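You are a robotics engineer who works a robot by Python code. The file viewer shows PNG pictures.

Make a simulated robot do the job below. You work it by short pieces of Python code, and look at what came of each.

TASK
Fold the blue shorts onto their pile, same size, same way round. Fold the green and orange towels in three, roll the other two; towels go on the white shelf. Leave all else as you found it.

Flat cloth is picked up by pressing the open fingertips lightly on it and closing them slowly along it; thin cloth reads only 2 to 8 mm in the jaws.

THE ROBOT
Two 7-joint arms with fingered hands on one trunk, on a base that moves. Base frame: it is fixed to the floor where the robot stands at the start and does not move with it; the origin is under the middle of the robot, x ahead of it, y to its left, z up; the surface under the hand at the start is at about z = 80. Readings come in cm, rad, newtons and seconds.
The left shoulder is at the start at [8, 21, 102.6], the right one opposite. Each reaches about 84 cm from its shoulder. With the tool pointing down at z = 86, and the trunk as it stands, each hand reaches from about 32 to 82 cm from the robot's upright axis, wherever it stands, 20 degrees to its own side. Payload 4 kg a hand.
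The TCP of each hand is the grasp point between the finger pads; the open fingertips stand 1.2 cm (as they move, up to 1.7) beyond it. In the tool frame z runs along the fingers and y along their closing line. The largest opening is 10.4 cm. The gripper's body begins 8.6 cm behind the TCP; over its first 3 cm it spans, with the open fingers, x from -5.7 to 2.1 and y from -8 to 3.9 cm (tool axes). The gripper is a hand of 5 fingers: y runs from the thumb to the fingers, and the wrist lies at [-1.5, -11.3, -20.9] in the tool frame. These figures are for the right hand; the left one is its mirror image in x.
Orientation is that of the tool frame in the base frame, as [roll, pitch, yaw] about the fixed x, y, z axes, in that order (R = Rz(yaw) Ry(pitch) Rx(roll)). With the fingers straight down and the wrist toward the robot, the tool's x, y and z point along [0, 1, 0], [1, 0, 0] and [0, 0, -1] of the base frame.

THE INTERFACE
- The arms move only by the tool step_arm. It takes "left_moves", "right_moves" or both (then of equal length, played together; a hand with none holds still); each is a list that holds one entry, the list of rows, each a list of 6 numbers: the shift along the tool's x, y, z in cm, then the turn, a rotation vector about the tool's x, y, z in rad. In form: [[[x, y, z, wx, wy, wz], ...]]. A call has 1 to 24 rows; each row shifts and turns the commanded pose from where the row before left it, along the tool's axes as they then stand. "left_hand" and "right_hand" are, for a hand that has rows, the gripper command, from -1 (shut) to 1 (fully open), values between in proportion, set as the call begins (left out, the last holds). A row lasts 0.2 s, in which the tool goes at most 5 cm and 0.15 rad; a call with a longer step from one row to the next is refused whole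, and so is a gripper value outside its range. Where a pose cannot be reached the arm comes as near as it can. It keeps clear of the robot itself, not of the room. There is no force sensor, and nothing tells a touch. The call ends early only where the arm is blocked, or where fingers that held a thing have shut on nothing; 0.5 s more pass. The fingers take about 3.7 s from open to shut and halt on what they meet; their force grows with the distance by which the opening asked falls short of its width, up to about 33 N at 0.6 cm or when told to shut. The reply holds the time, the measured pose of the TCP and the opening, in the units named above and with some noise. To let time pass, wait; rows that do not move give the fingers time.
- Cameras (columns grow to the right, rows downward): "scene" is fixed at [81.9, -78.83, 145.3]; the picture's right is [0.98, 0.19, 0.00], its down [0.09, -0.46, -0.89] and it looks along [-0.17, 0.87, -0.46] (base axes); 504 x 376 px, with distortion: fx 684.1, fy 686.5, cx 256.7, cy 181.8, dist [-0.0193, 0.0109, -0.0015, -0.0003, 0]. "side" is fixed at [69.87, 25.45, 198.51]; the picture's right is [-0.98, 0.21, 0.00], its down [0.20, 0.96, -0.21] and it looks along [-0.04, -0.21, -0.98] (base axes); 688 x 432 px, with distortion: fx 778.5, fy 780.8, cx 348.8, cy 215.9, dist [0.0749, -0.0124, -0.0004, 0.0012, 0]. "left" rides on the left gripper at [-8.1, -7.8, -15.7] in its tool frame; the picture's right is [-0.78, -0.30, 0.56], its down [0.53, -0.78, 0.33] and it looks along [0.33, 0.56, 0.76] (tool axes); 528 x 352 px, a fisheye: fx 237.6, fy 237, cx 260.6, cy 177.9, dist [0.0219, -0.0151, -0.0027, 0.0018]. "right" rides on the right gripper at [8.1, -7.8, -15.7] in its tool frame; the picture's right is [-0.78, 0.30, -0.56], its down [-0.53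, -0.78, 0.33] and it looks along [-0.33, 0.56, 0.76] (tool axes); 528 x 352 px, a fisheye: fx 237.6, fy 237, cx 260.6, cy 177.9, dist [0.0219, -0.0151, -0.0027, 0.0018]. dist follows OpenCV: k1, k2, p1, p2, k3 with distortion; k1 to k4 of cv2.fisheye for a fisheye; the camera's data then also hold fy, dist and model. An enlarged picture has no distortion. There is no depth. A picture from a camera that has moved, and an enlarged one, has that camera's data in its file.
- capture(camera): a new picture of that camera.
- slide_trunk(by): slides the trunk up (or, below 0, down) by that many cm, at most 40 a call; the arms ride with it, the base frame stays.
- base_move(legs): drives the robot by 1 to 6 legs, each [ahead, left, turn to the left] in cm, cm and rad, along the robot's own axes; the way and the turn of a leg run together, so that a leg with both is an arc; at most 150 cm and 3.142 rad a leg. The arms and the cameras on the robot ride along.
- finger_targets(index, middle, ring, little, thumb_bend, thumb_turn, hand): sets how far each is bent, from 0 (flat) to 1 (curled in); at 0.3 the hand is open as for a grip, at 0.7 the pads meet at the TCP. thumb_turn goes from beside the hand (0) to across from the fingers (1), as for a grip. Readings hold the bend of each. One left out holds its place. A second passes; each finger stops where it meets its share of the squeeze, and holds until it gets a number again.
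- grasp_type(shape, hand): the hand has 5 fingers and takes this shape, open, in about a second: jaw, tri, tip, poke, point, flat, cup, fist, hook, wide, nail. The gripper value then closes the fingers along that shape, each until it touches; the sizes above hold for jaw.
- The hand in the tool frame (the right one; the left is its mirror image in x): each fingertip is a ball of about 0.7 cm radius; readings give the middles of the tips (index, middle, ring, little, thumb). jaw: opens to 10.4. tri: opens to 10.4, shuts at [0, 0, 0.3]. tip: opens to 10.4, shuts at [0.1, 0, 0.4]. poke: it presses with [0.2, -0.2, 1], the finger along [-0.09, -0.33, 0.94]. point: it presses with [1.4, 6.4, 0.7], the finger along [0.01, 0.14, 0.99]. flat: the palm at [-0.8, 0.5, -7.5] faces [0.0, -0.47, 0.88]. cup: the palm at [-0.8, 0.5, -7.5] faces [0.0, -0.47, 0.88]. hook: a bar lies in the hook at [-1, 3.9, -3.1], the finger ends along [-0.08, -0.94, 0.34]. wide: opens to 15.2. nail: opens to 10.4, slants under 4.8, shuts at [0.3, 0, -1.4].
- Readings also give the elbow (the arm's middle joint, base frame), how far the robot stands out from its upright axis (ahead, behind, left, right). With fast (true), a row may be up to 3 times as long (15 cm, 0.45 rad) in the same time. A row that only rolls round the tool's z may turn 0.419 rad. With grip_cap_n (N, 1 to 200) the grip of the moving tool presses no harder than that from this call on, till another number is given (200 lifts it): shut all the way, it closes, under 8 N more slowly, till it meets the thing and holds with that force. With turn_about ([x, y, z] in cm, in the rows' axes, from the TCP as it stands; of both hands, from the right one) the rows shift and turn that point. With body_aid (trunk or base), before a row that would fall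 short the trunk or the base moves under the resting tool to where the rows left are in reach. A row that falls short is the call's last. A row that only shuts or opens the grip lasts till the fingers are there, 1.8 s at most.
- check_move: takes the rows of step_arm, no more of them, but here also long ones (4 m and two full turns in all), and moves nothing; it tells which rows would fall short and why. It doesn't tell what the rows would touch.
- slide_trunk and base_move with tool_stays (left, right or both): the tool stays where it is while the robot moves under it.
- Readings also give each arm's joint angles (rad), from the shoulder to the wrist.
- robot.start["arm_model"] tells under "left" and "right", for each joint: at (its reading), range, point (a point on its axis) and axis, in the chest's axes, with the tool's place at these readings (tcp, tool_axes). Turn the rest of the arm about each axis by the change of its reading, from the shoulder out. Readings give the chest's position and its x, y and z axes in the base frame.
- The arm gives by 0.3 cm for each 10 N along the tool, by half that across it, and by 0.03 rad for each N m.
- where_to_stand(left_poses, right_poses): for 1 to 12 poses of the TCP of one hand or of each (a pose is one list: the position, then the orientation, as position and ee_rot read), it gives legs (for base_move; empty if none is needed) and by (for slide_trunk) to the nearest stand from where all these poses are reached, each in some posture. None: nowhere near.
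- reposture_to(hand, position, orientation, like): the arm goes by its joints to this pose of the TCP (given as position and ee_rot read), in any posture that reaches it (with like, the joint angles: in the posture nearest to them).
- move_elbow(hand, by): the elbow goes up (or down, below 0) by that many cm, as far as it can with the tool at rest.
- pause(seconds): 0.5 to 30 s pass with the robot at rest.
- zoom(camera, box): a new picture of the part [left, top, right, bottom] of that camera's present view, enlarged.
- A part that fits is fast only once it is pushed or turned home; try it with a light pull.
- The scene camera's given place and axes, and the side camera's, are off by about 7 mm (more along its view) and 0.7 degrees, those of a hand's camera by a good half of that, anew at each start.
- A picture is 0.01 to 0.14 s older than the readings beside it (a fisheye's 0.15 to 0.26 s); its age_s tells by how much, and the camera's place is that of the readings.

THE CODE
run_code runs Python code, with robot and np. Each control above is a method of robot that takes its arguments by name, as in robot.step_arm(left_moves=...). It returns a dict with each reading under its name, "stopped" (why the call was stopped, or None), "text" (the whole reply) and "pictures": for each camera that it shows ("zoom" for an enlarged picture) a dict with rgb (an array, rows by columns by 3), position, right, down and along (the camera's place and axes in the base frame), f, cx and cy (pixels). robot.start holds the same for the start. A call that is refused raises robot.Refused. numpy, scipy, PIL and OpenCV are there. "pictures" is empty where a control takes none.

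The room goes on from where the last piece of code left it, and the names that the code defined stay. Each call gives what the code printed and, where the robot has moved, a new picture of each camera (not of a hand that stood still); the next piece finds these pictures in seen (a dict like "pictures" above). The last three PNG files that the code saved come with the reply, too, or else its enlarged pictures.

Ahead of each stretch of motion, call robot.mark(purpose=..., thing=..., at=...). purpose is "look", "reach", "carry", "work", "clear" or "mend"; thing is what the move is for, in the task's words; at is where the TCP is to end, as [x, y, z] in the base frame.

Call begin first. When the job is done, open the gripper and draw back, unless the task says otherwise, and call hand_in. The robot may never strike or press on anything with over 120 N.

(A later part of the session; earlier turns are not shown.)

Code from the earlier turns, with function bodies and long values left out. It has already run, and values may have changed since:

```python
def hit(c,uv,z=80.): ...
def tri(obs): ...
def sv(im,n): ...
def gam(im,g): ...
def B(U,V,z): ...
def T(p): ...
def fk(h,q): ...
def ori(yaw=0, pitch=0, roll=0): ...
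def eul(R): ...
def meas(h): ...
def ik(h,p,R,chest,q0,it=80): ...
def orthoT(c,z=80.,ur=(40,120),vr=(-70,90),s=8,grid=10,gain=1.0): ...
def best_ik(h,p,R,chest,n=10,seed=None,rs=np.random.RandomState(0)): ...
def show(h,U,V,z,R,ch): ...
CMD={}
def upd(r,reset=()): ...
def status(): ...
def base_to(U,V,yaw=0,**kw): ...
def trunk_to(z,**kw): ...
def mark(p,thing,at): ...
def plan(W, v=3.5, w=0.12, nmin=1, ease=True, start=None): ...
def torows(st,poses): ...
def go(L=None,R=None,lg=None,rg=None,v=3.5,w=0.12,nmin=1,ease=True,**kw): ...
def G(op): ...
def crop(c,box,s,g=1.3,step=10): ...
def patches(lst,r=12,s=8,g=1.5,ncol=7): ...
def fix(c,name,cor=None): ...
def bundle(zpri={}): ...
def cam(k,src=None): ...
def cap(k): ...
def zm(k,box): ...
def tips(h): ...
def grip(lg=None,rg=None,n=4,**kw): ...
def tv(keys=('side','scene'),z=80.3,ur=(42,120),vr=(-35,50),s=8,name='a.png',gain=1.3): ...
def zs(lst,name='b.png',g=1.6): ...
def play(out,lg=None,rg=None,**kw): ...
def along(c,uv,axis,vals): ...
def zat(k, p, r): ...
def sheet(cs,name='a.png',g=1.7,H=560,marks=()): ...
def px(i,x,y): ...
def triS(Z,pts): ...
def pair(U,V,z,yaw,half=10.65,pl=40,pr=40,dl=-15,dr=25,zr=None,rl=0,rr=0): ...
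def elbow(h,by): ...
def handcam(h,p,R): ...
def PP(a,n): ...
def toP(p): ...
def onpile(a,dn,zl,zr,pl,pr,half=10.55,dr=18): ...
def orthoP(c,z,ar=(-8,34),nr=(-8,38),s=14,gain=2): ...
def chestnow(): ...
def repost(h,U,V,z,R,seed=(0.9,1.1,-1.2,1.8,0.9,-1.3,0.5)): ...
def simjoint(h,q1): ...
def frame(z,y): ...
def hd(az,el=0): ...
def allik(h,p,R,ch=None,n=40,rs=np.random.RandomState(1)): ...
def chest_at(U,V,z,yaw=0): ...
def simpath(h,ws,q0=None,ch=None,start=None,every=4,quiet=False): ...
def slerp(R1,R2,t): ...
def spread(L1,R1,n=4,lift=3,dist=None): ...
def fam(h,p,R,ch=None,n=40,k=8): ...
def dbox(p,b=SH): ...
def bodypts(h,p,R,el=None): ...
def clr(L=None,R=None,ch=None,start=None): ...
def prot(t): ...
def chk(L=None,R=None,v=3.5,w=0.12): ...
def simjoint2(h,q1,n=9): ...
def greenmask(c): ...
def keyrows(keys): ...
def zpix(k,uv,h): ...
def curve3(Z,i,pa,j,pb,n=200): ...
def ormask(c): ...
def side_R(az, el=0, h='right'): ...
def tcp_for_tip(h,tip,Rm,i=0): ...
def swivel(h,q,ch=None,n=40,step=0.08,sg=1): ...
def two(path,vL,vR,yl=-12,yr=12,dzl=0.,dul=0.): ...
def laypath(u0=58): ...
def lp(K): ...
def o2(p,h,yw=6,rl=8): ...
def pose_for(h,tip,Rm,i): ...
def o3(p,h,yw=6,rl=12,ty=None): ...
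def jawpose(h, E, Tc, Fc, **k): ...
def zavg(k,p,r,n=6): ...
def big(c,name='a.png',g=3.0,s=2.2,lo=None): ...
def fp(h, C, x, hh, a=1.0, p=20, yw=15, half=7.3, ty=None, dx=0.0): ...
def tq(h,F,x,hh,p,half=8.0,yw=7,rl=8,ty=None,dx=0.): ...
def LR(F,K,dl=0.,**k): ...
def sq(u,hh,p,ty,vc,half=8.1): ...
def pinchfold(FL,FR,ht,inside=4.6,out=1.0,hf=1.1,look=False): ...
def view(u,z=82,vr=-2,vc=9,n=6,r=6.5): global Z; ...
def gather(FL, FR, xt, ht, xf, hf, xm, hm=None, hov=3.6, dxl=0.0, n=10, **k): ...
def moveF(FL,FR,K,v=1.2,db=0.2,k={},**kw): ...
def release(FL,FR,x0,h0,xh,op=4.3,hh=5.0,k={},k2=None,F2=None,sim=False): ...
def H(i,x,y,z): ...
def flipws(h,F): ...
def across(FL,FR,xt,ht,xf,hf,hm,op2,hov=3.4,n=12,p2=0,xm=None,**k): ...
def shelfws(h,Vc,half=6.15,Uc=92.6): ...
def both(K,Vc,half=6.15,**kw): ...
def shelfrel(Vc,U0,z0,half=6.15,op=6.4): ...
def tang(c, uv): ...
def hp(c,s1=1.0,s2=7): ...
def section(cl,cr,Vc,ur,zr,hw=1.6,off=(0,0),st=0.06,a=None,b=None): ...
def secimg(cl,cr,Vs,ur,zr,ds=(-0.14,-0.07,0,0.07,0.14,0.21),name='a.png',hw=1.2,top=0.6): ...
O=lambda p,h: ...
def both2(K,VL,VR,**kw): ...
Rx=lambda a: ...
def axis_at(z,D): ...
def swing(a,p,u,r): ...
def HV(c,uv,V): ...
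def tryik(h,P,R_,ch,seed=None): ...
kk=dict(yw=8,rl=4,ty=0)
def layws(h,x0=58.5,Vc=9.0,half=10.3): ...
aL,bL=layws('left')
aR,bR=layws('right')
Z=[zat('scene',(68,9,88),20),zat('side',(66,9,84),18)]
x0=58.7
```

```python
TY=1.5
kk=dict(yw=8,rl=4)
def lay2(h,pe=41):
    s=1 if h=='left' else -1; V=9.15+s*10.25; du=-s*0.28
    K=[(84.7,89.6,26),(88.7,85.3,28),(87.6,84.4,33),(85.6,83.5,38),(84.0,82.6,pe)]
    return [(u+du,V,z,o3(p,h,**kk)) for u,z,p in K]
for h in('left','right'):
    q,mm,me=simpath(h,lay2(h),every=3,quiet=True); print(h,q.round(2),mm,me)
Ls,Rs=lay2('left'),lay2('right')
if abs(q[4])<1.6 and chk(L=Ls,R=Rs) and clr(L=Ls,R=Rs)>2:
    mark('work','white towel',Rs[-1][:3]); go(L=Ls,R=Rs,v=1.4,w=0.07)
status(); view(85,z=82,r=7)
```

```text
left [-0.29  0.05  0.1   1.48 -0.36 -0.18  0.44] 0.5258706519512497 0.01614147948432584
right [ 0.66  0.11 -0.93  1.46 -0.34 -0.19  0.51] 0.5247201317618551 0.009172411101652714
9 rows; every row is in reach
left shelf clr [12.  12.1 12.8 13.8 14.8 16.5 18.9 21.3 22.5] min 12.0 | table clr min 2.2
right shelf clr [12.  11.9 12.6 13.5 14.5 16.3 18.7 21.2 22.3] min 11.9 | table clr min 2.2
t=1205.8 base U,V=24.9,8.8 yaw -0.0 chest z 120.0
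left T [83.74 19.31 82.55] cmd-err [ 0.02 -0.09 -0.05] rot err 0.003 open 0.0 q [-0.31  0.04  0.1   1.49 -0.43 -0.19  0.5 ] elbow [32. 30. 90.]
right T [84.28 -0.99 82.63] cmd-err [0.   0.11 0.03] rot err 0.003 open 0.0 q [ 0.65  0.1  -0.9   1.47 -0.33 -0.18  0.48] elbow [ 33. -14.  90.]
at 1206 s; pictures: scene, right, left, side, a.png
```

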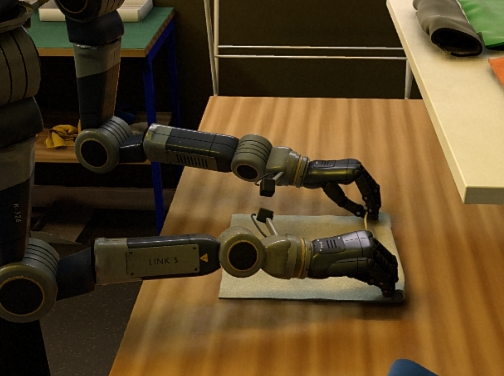

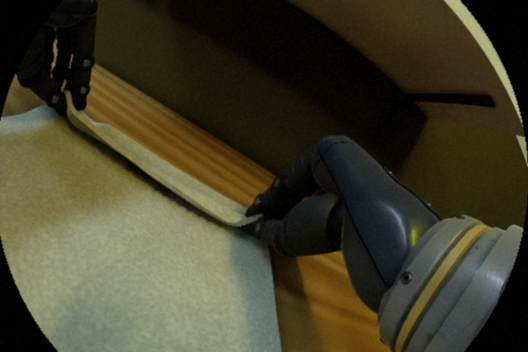

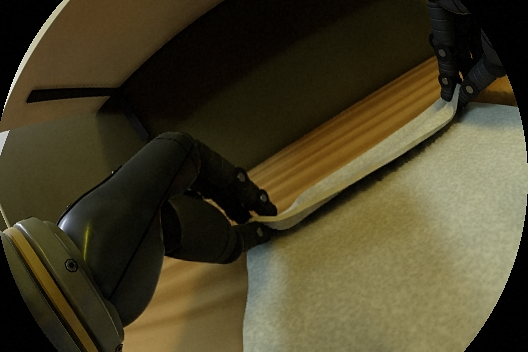

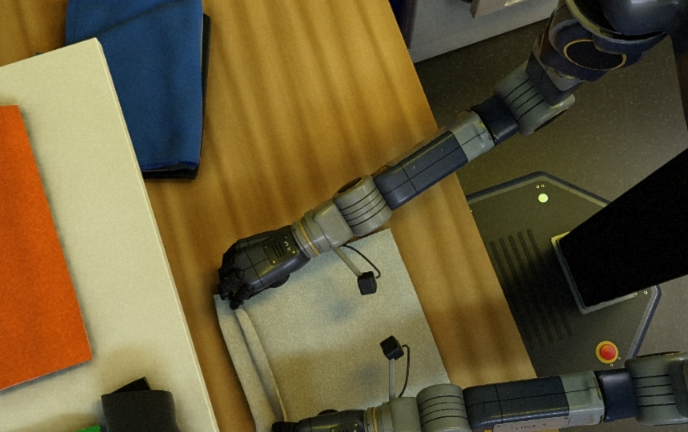

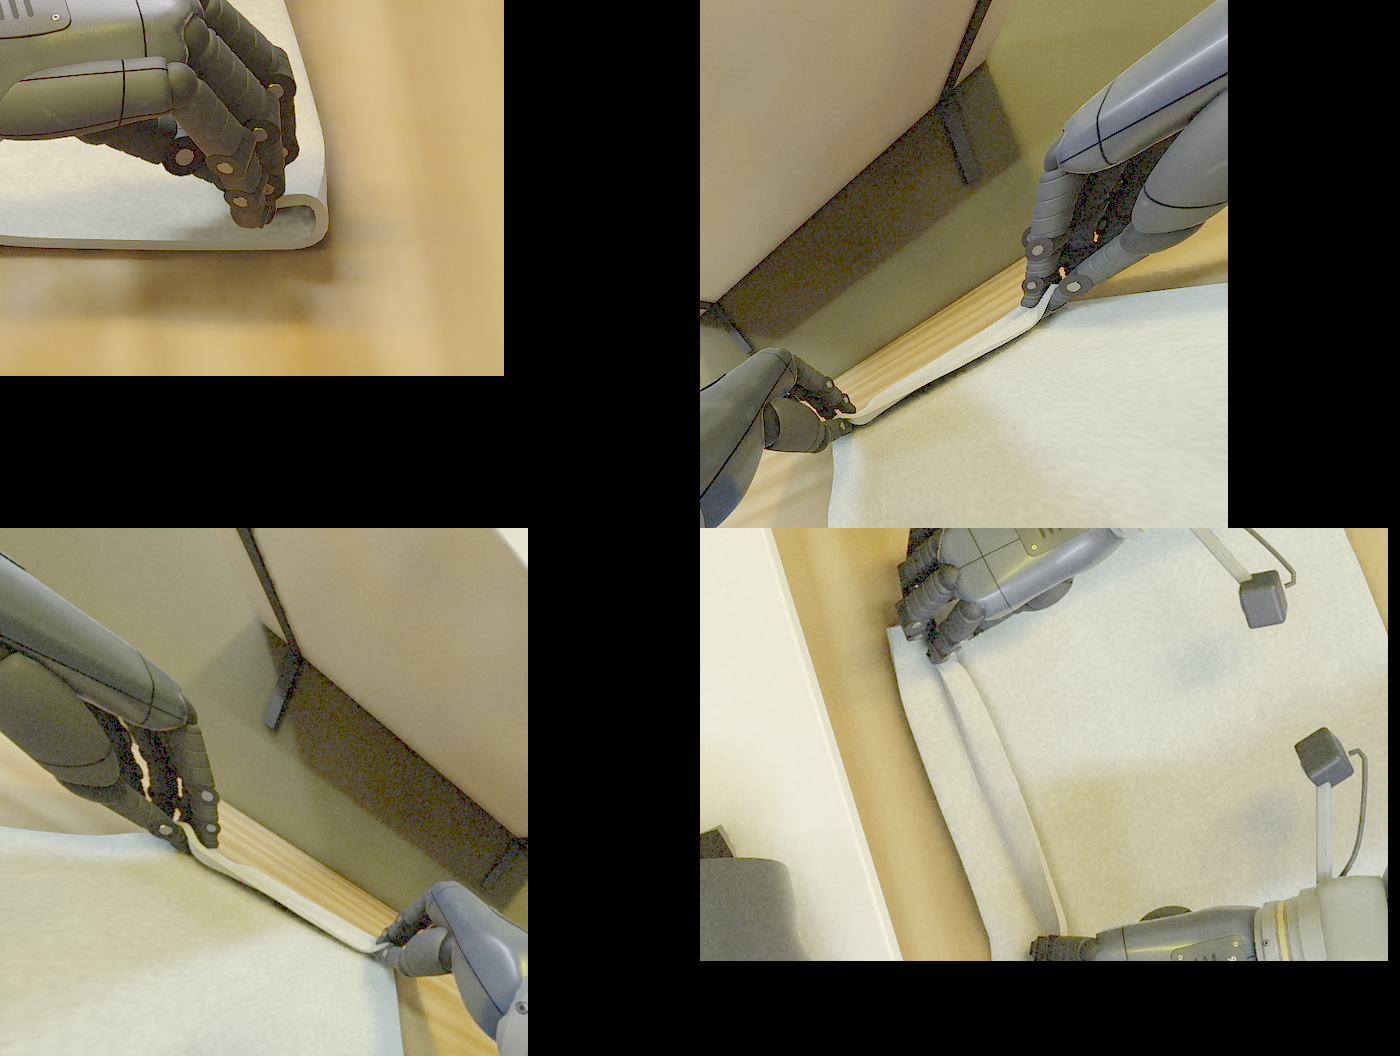

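```python
def view(u,z=82,vr=-2,vc=9,n=2,r=6.5,g=1.25):
    global Z
    Z=[zavg('scene',(u,vr,z),r,n),zavg('left',(u,vc,z),11,1),zavg('right',(u,vc,z),11,1),zat('side',(u-4,vc,z),15)]; sheet(Z,g=g)
mark('reach','white towel',(86.7,2,81.3))
release((83.72,19.4),(84.28,-1.1),0,2.6,-1.3,op=3.2,hh=5.2,k=kk,k2={},F2=((87.5,15.6),(87.9,2.0)))
status(); view(85,z=82,r=7)
tv(('side','left','right','scene'),z=81.3,ur=(72,94),vr=(-8,26),s=16,gain=1.2,name='b.png')
```

```text
8 rows; every row is in reach
left shelf clr [22.2 21.6 20.2 18.3 16.5 14.5 11.   9. ] min 9.0 | table clr min 3.0
right shelf clr [22.  21.4 19.8 17.9 16.2 13.7 10.3  8.3] min 8.3 | table clr min 3.0
t=1209.3 base U,V=24.9,8.8 yaw -0.0 chest z 120.0
left T [86.29 15.59 85.48] cmd-err [ 0.09 -0.04 -0.06] rot err 0.003 open 3.3 q [-0.25  0.58  0.1   1.33  0.07 -1.22  0.14] elbow [47. 26. 94.]
right T [86.6   1.87 85.53] cmd-err [ 0.   -0.03 -0.01] rot err 0.005 open 3.22 q [ 0.36  0.75 -0.88  1.3   0.49 -1.11  0.46] elbow [ 51. -20.  97.]
at 1209 s; pictures: scene, right, left, side, a.png, b.png
```

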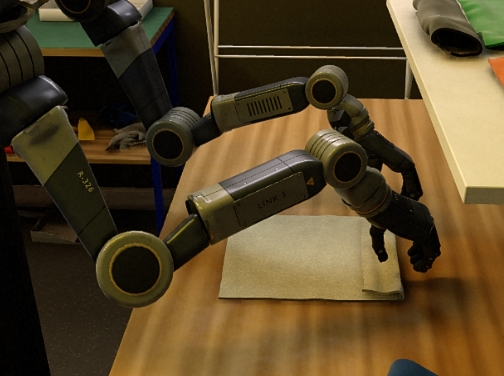

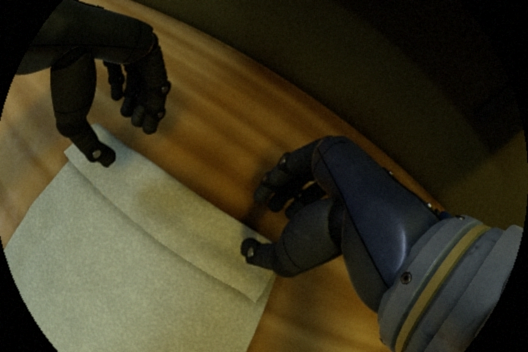

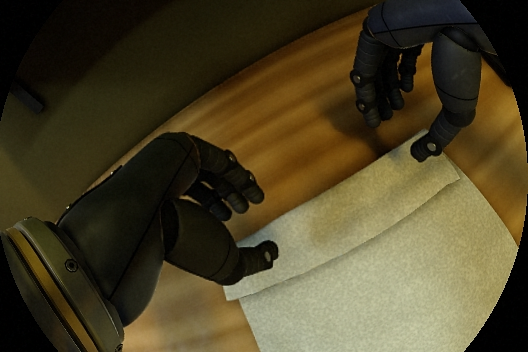

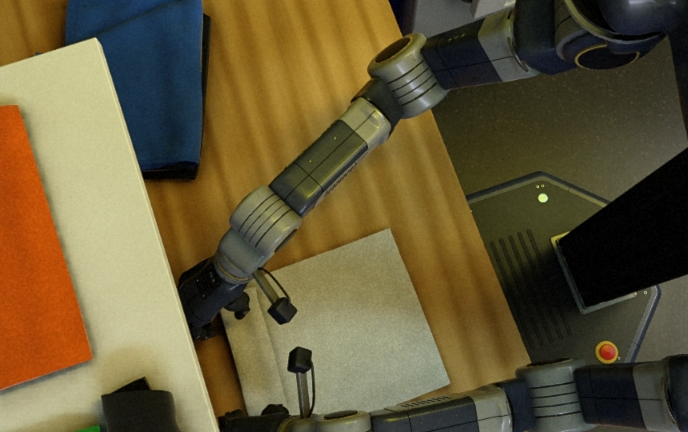

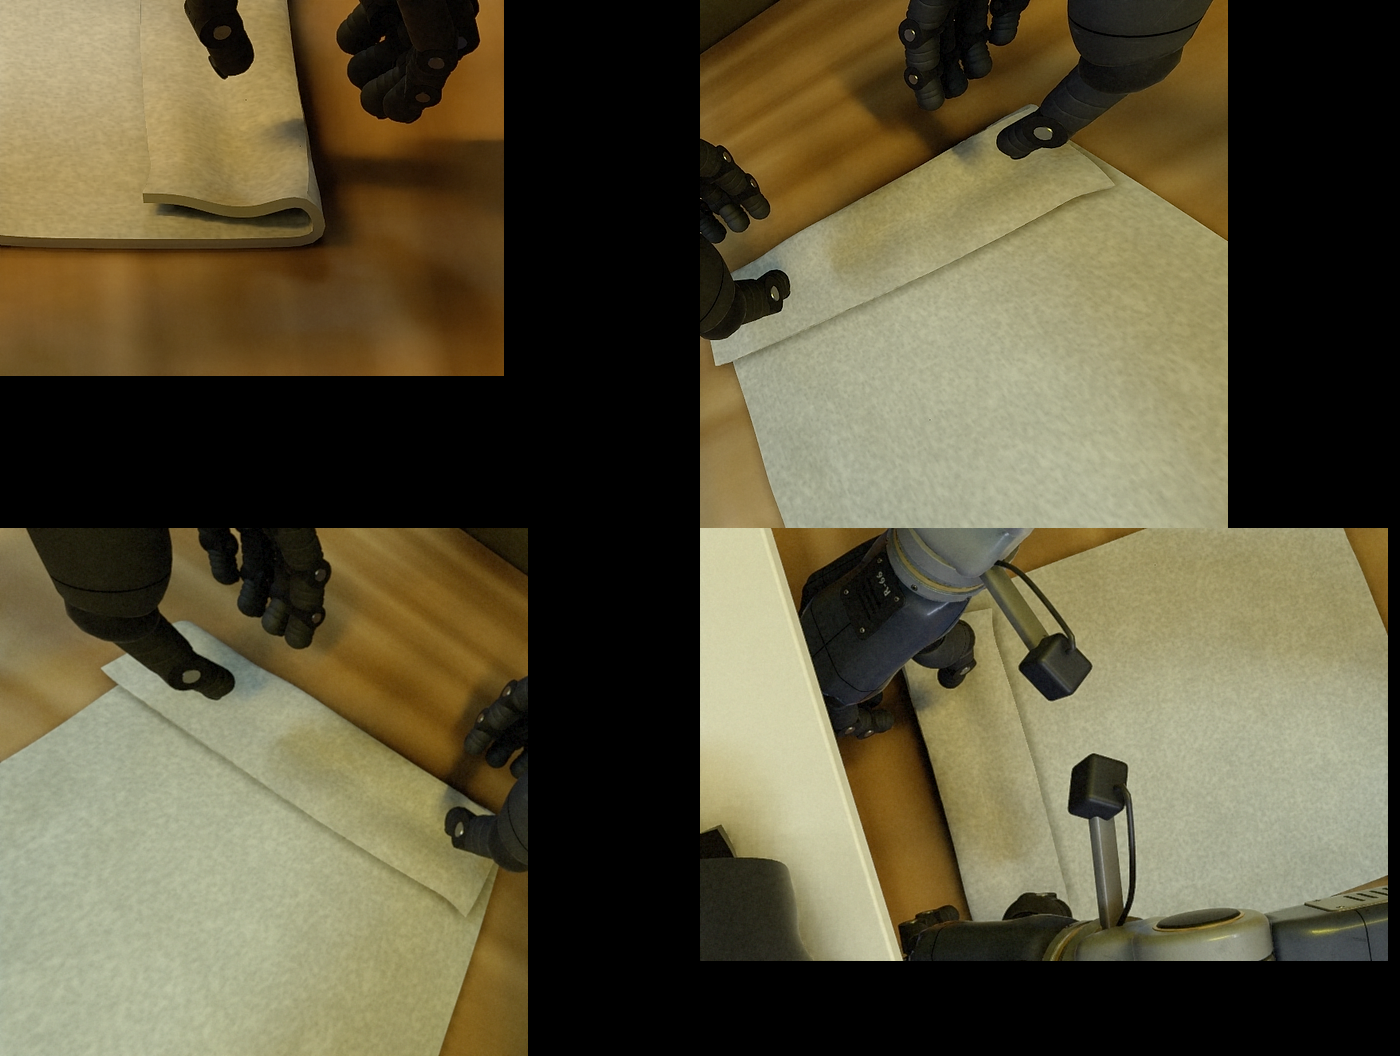

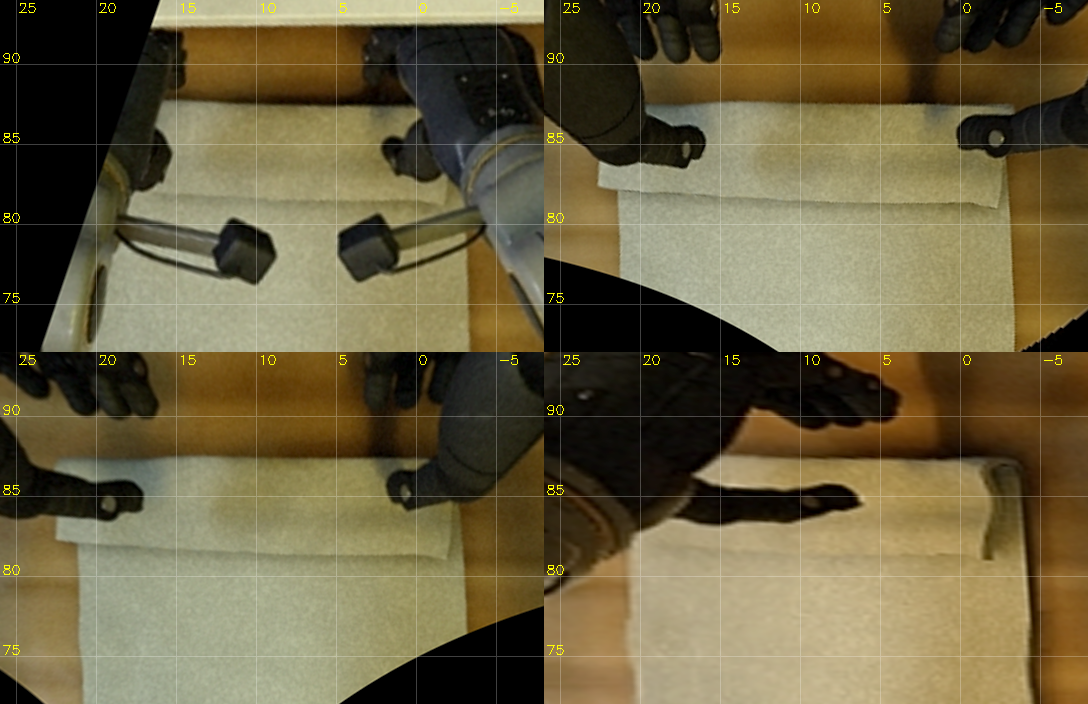

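```python
TY=0
FL=(87.3,16.3); FR=(87.3,2.7)
if pinchfold(FL,FR,1.4,inside=3.4,hf=1.15):
    FL=(87.3,16.0); FR=(87.3,2.4)
    moveF(FL,FR,[(-1.7,3.0,5),(-3.0,5.0,12),(-4.6,5.9,19)])
status(); view(82,z=83,r=6.5)
```

```text
3 rows; every row is in reach
left shelf clr [9.1 9.2 9.6] min 9.1 | table clr min 2.9
right shelf clr [8.9 9.3 9.8] min 8.9 | table clr min 3.0
[[88.56 17.1  80.95]
 [83.8  16.59 81.58]] [[88.55  1.91 80.9 ]
 [83.74  2.37 81.45]] 3.33 3.22
open 0.0 0.0
5 rows; every row is in reach
left shelf clr [10.5 12.3 14.7 16.7 17.3] min 10.5 | table clr min 3.5
right shelf clr [10.6 12.3 14.7 16.7 17.3] min 10.6 | table clr min 3.5
t=1215.7 base U,V=24.9,8.8 yaw -0.0 chest z 120.0
left T [82.8  16.11 85.81] cmd-err [ 0.1  -0.09 -0.09] rot err 0.005 open 0.0 q [-0.3   0.25  0.1   1.63  0.02 -0.89  0.2 ] elbow [38. 28. 90.]
right T [82.76  2.2  85.81] cmd-err [ 0.06  0.   -0.09] rot err 0.006 open 0.0 q [ 0.52  0.38 -0.96  1.63  0.04 -0.88  0.57] elbow [ 41. -19.  92.]
at 1216 s; pictures: scene, right, left, side, a.png
```

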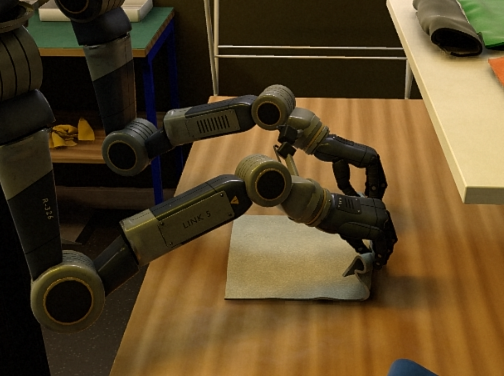

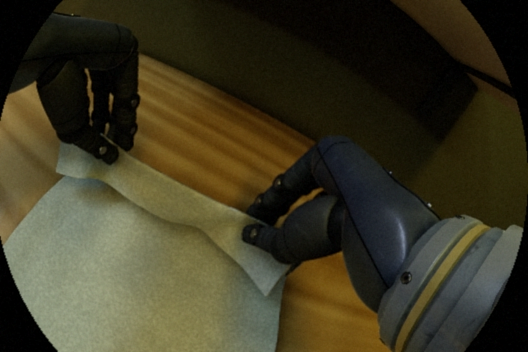

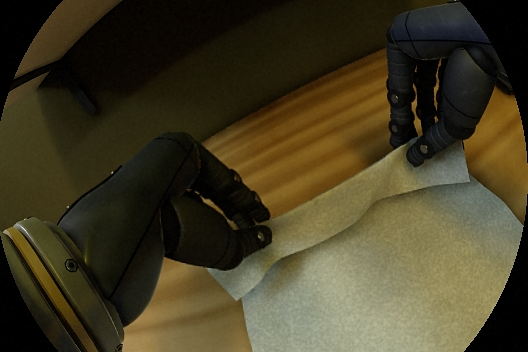

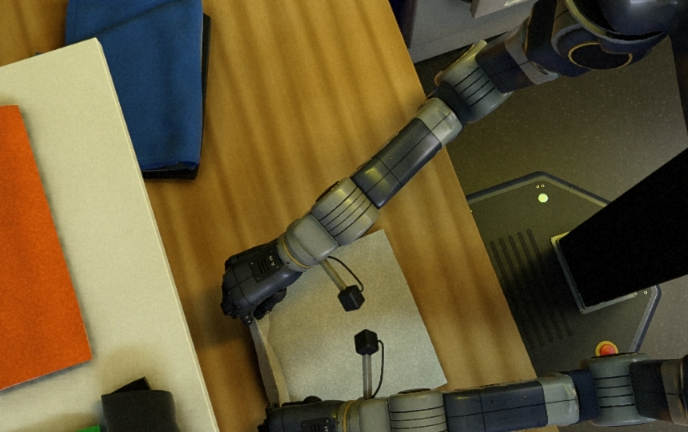

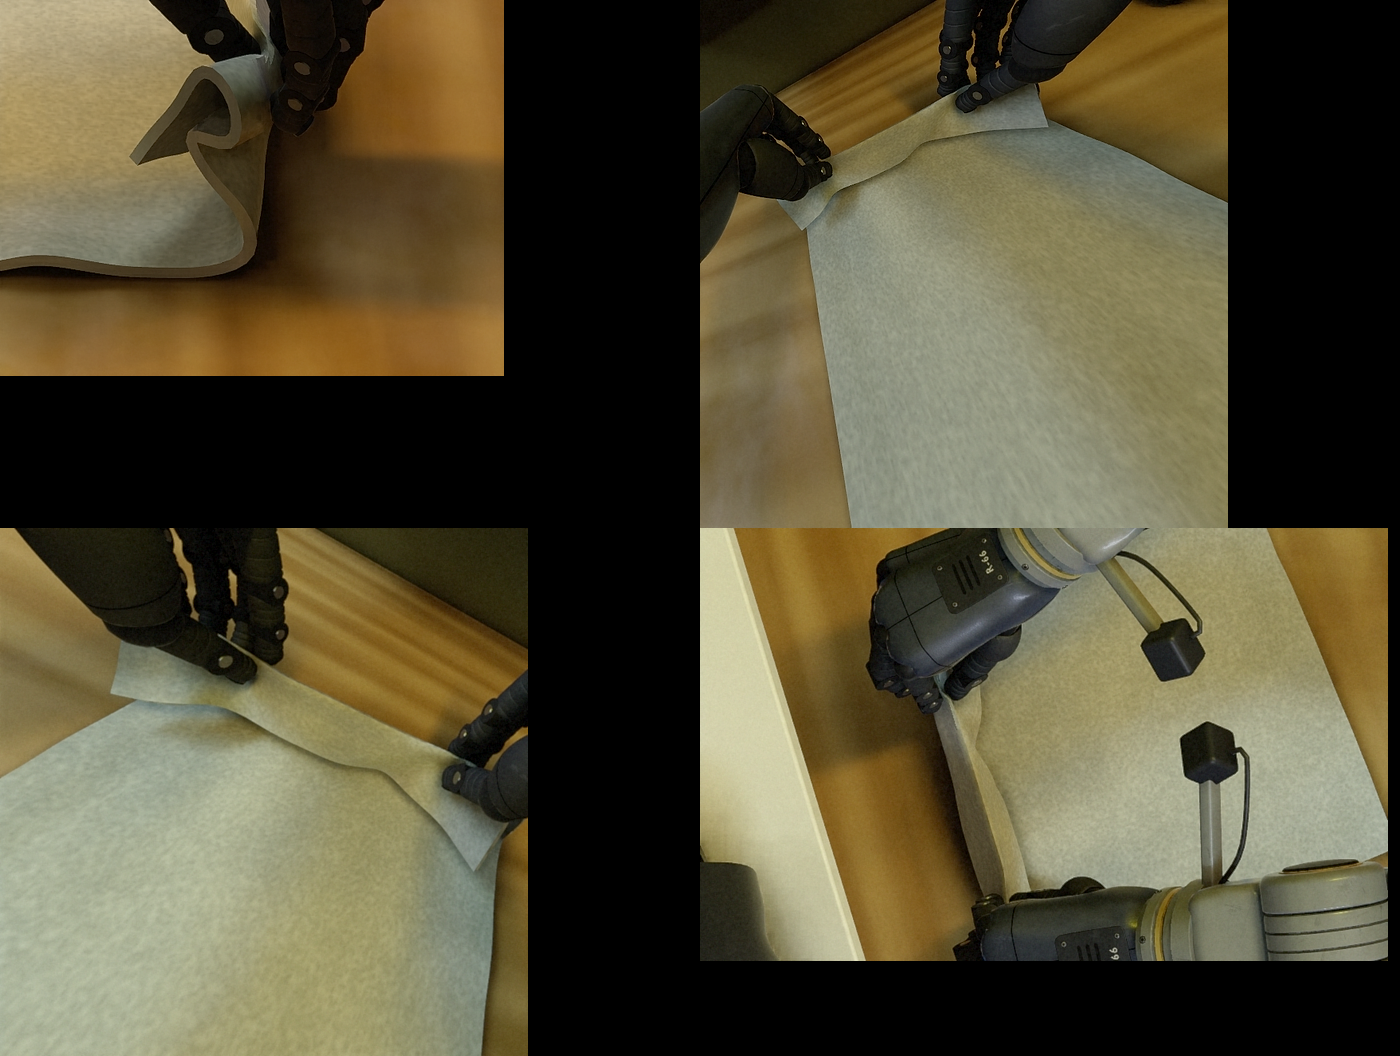

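```python
moveF(FL,FR,[(-5.2,5.6,31),(-6.0,4.4,40),(-7.6,3.5,41)],v=0.9,w=0.08)
status(); view(80,z=82.5,r=6)
```

```text
6 rows; every row is in reach
left shelf clr [17.7 18.7 19.4 20.5 21.9 23.1] min 17.7 | table clr min 3.1
right shelf clr [17.7 18.7 19.4 20.5 21.9 23.1] min 17.7 | table clr min 3.1
t=1217.9 base U,V=24.9,8.8 yaw -0.0 chest z 120.0
left T [79.75 16.15 83.52] cmd-err [ 0.05 -0.05  0.02] rot err 0.005 open 0.0 q [-0.39 -0.06  0.06  1.61 -0.74 -0.25  0.98] elbow [29. 31. 90.]
right T [79.71  2.25 83.45] cmd-err [ 0.01  0.05 -0.05] rot err 0.007 open 0.0 q [ 0.6  -0.09 -0.85  1.61 -0.58 -0.21  0.74] elbow [ 29. -11.  90.]
at 1218 s; pictures: scene, right, left, side, a.png
```

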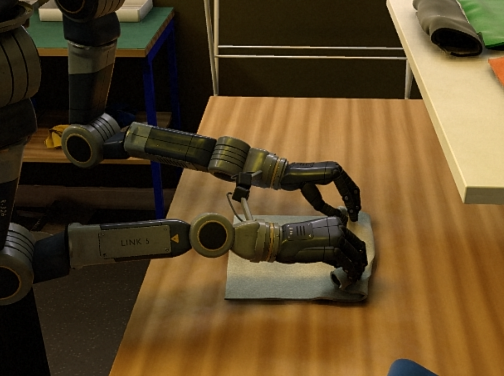

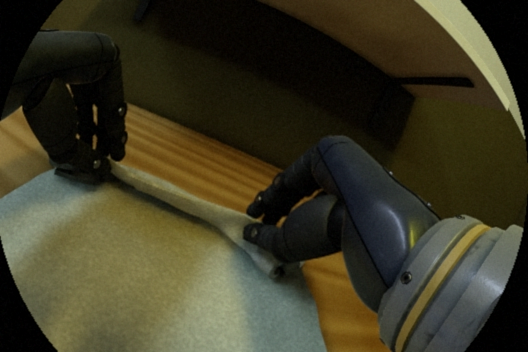

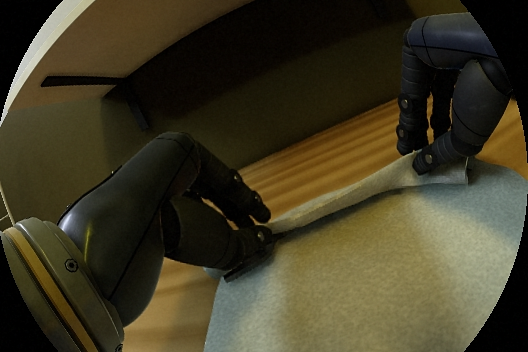

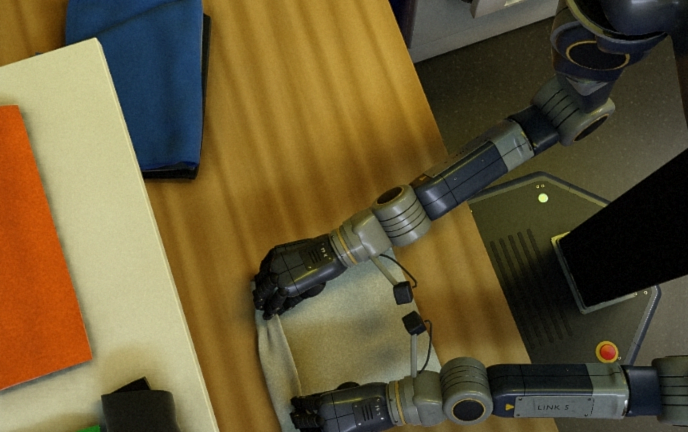

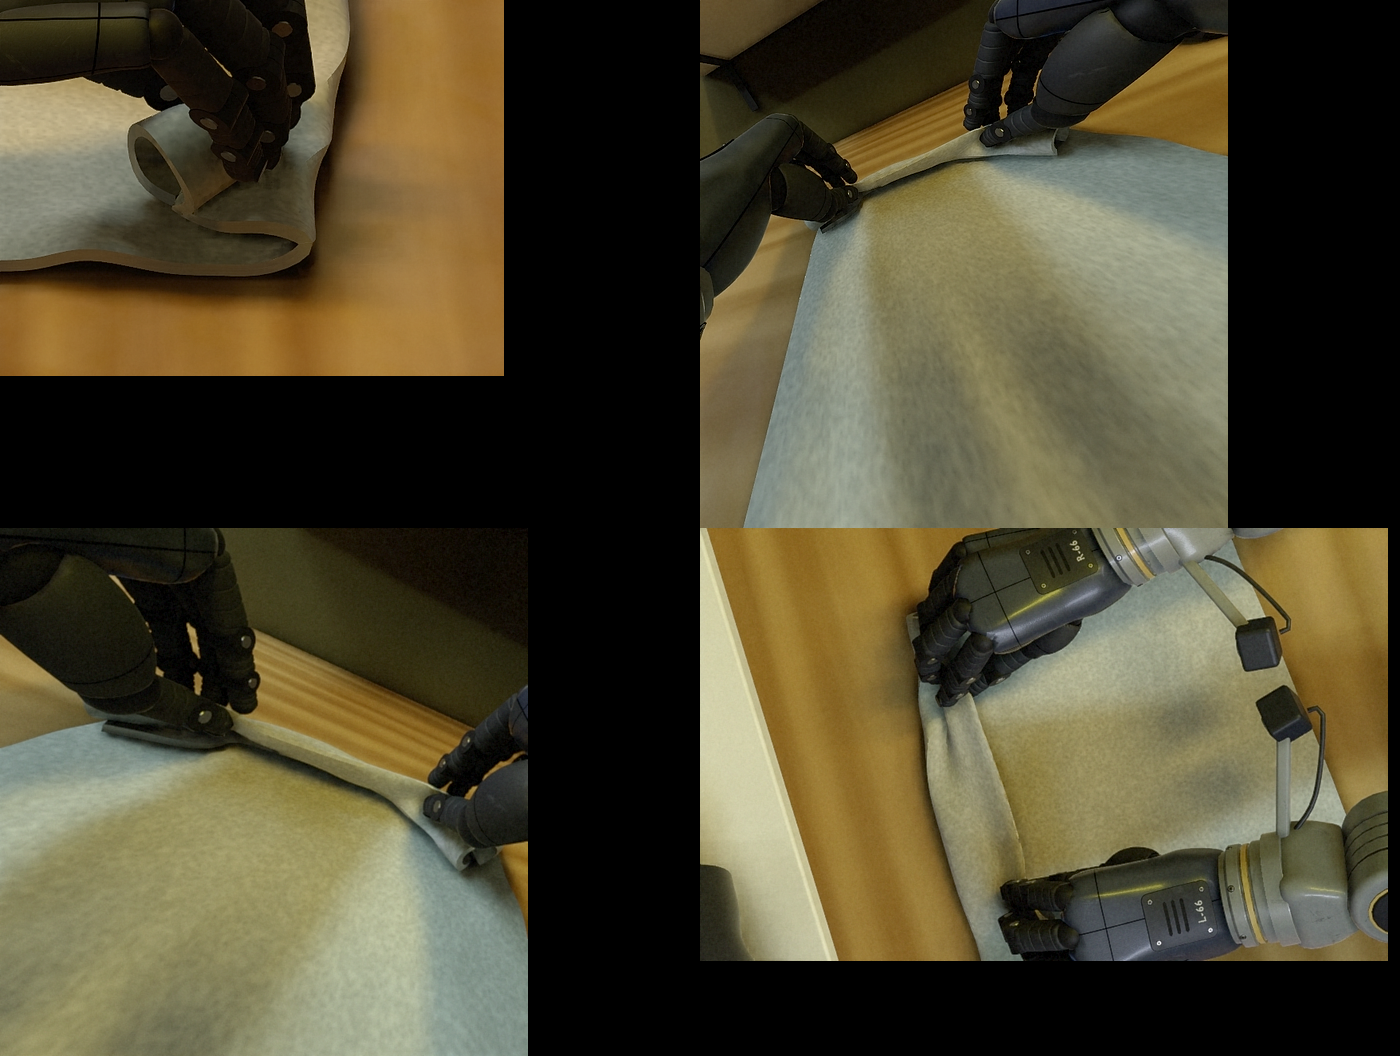

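```python
Z=[zavg('right',(79,19,82),5,4),zavg('left',(79,19,81.5),4,4),zavg('right',(79,9,82),6,4),zavg('left',(79,4,82),6,4)]; sheet(Z,g=2.0)
```

```text
at 1218 s; pictures: a.png
```

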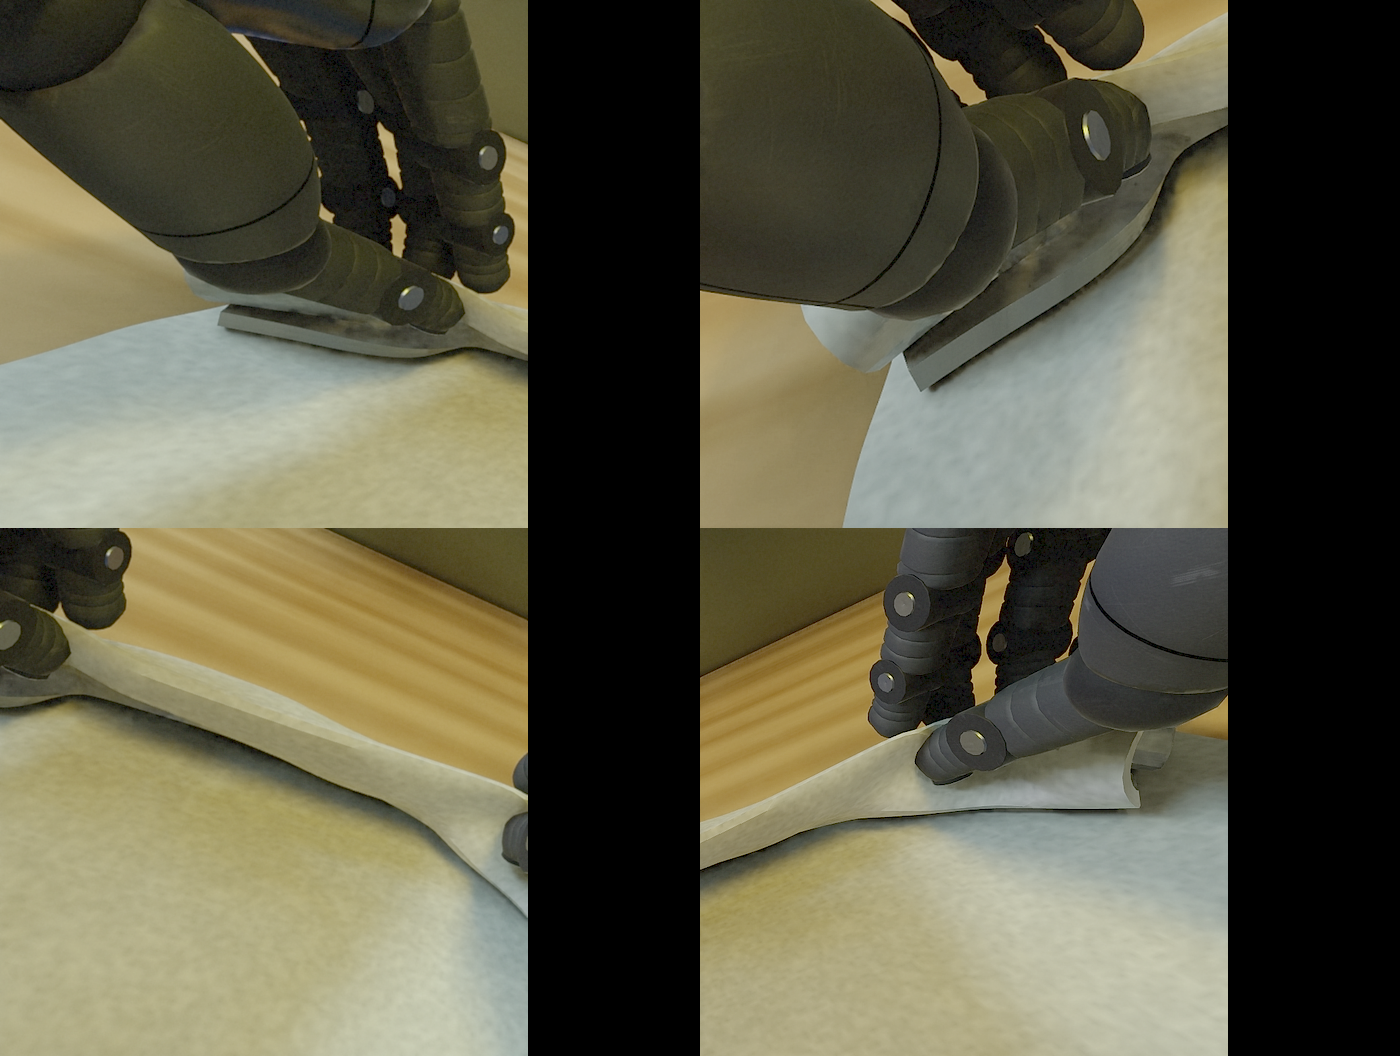

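```python
mark('mend','white towel',(83,2.2,85.3))
moveF(FL,FR,[(-6.6,4.8,41),(-4.2,5.3,42)],v=0.9,w=0.08)
Z=[zavg('right',(81,19,83),6,3),zavg('left',(81,19,82.5),5,3),zavg('scene',(82,-2,83),6,3),zavg('left',(81,6,83),8,3)]; sheet(Z,g=1.8)
```

```text
3 rows; every row is in reach
left shelf clr [21.7 20.9 20.2] min 20.2 | table clr min 4.3
right shelf clr [21.7 20.9 20.2] min 20.2 | table clr min 4.3
at 1220 s; pictures: scene, right, left, side, a.png
```

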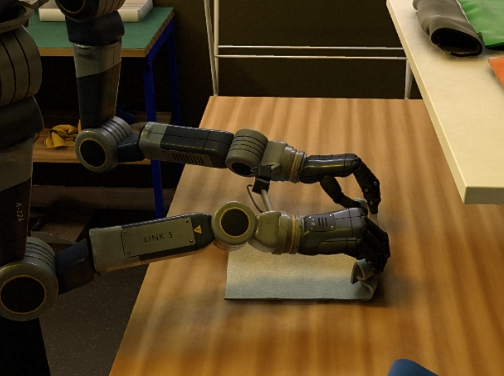

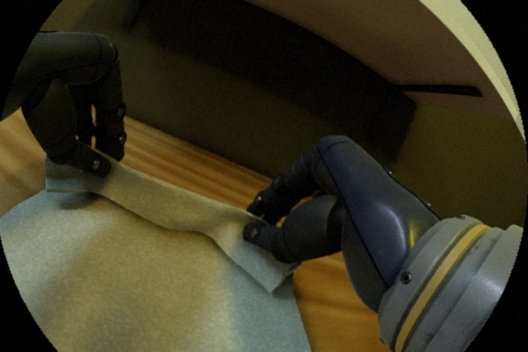

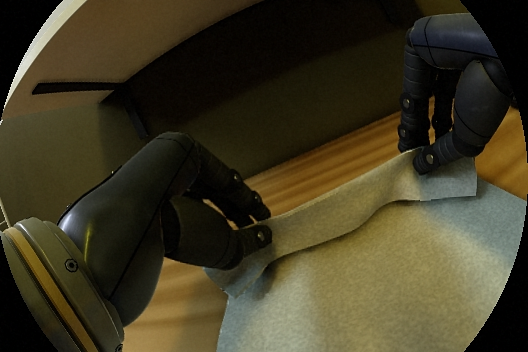

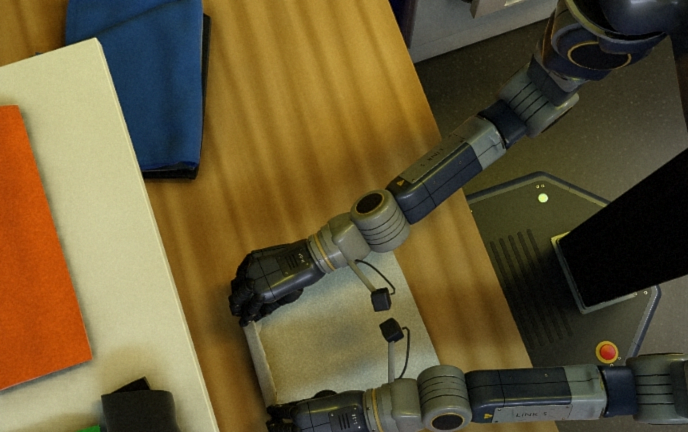

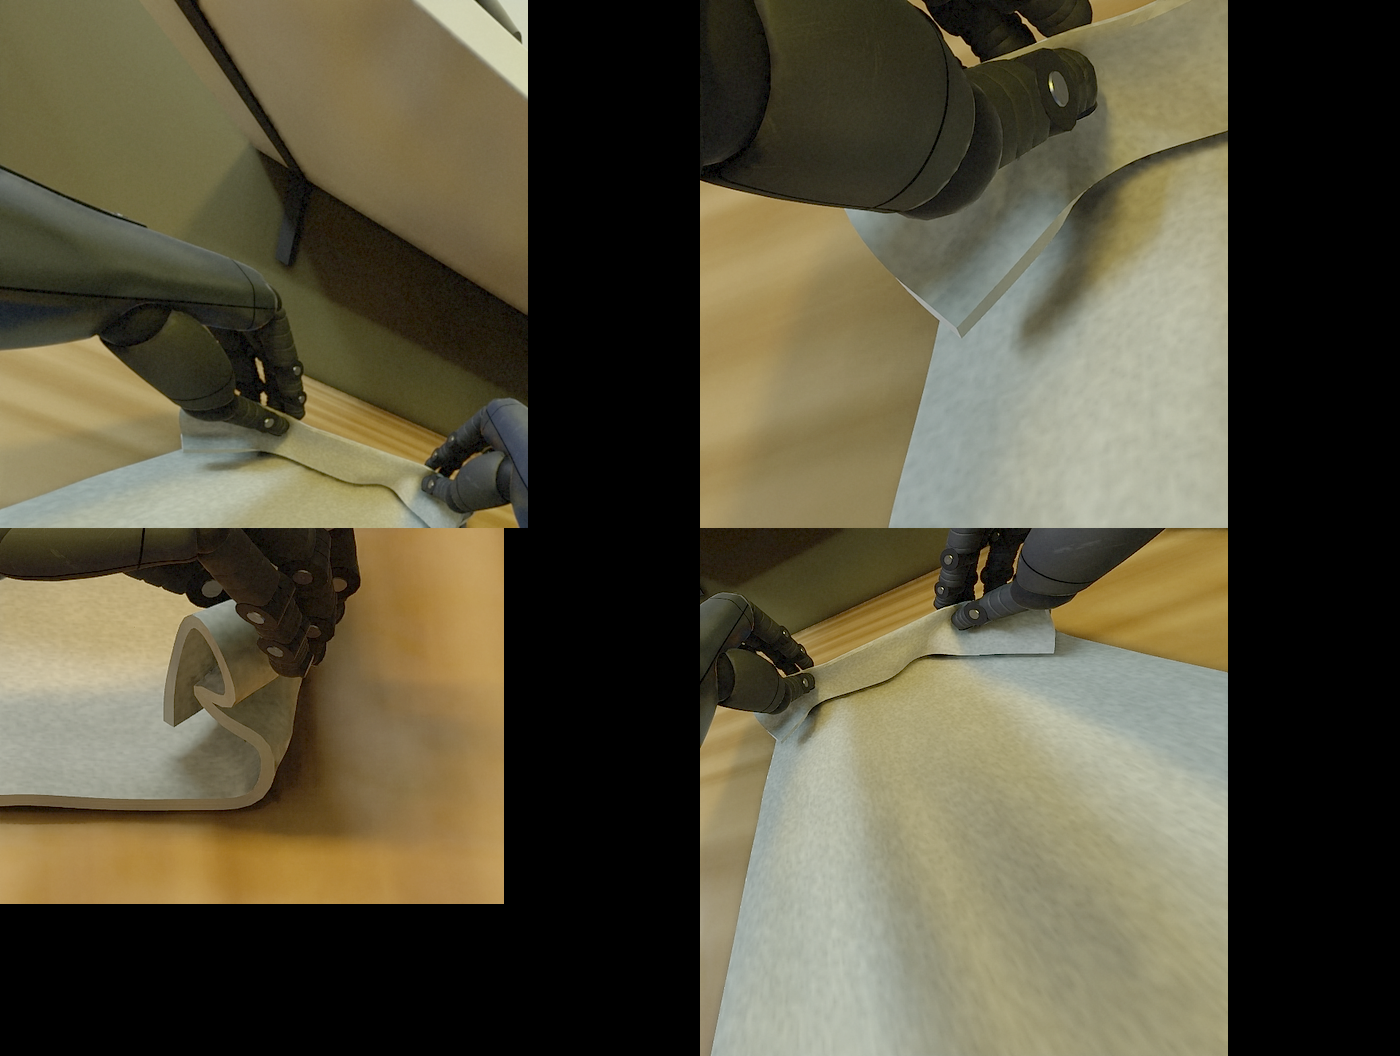

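```python
print(triS(Z,{0:(183,448),1:(960,332)}))
moveF(FL,FR,[(-3.0,4.5,42),(-3.6,3.85,42),(-5.4,3.7,42),(-7.4,3.6,42)],v=0.7,w=0.08)
Z=[zavg('right',(79,17,82),5,3),zavg('left',(79,19,82),4,3),zavg('scene',(80,-2,82.5),6,3),zat('side',(80,10,82),12)]; sheet(Z,g=1.8)
```

```text
(array([78.2, 19. , 82.6]), [0.09, 0.09])
4 rows; every row is in reach
left shelf clr [20.4 21.7 22.5 23. ] min 20.4 | table clr min 3.1
right shelf clr [20.4 21.7 22.5 23. ] min 20.4 | table clr min 3.1
at 1222 s; pictures: scene, right, left, side, a.png
```

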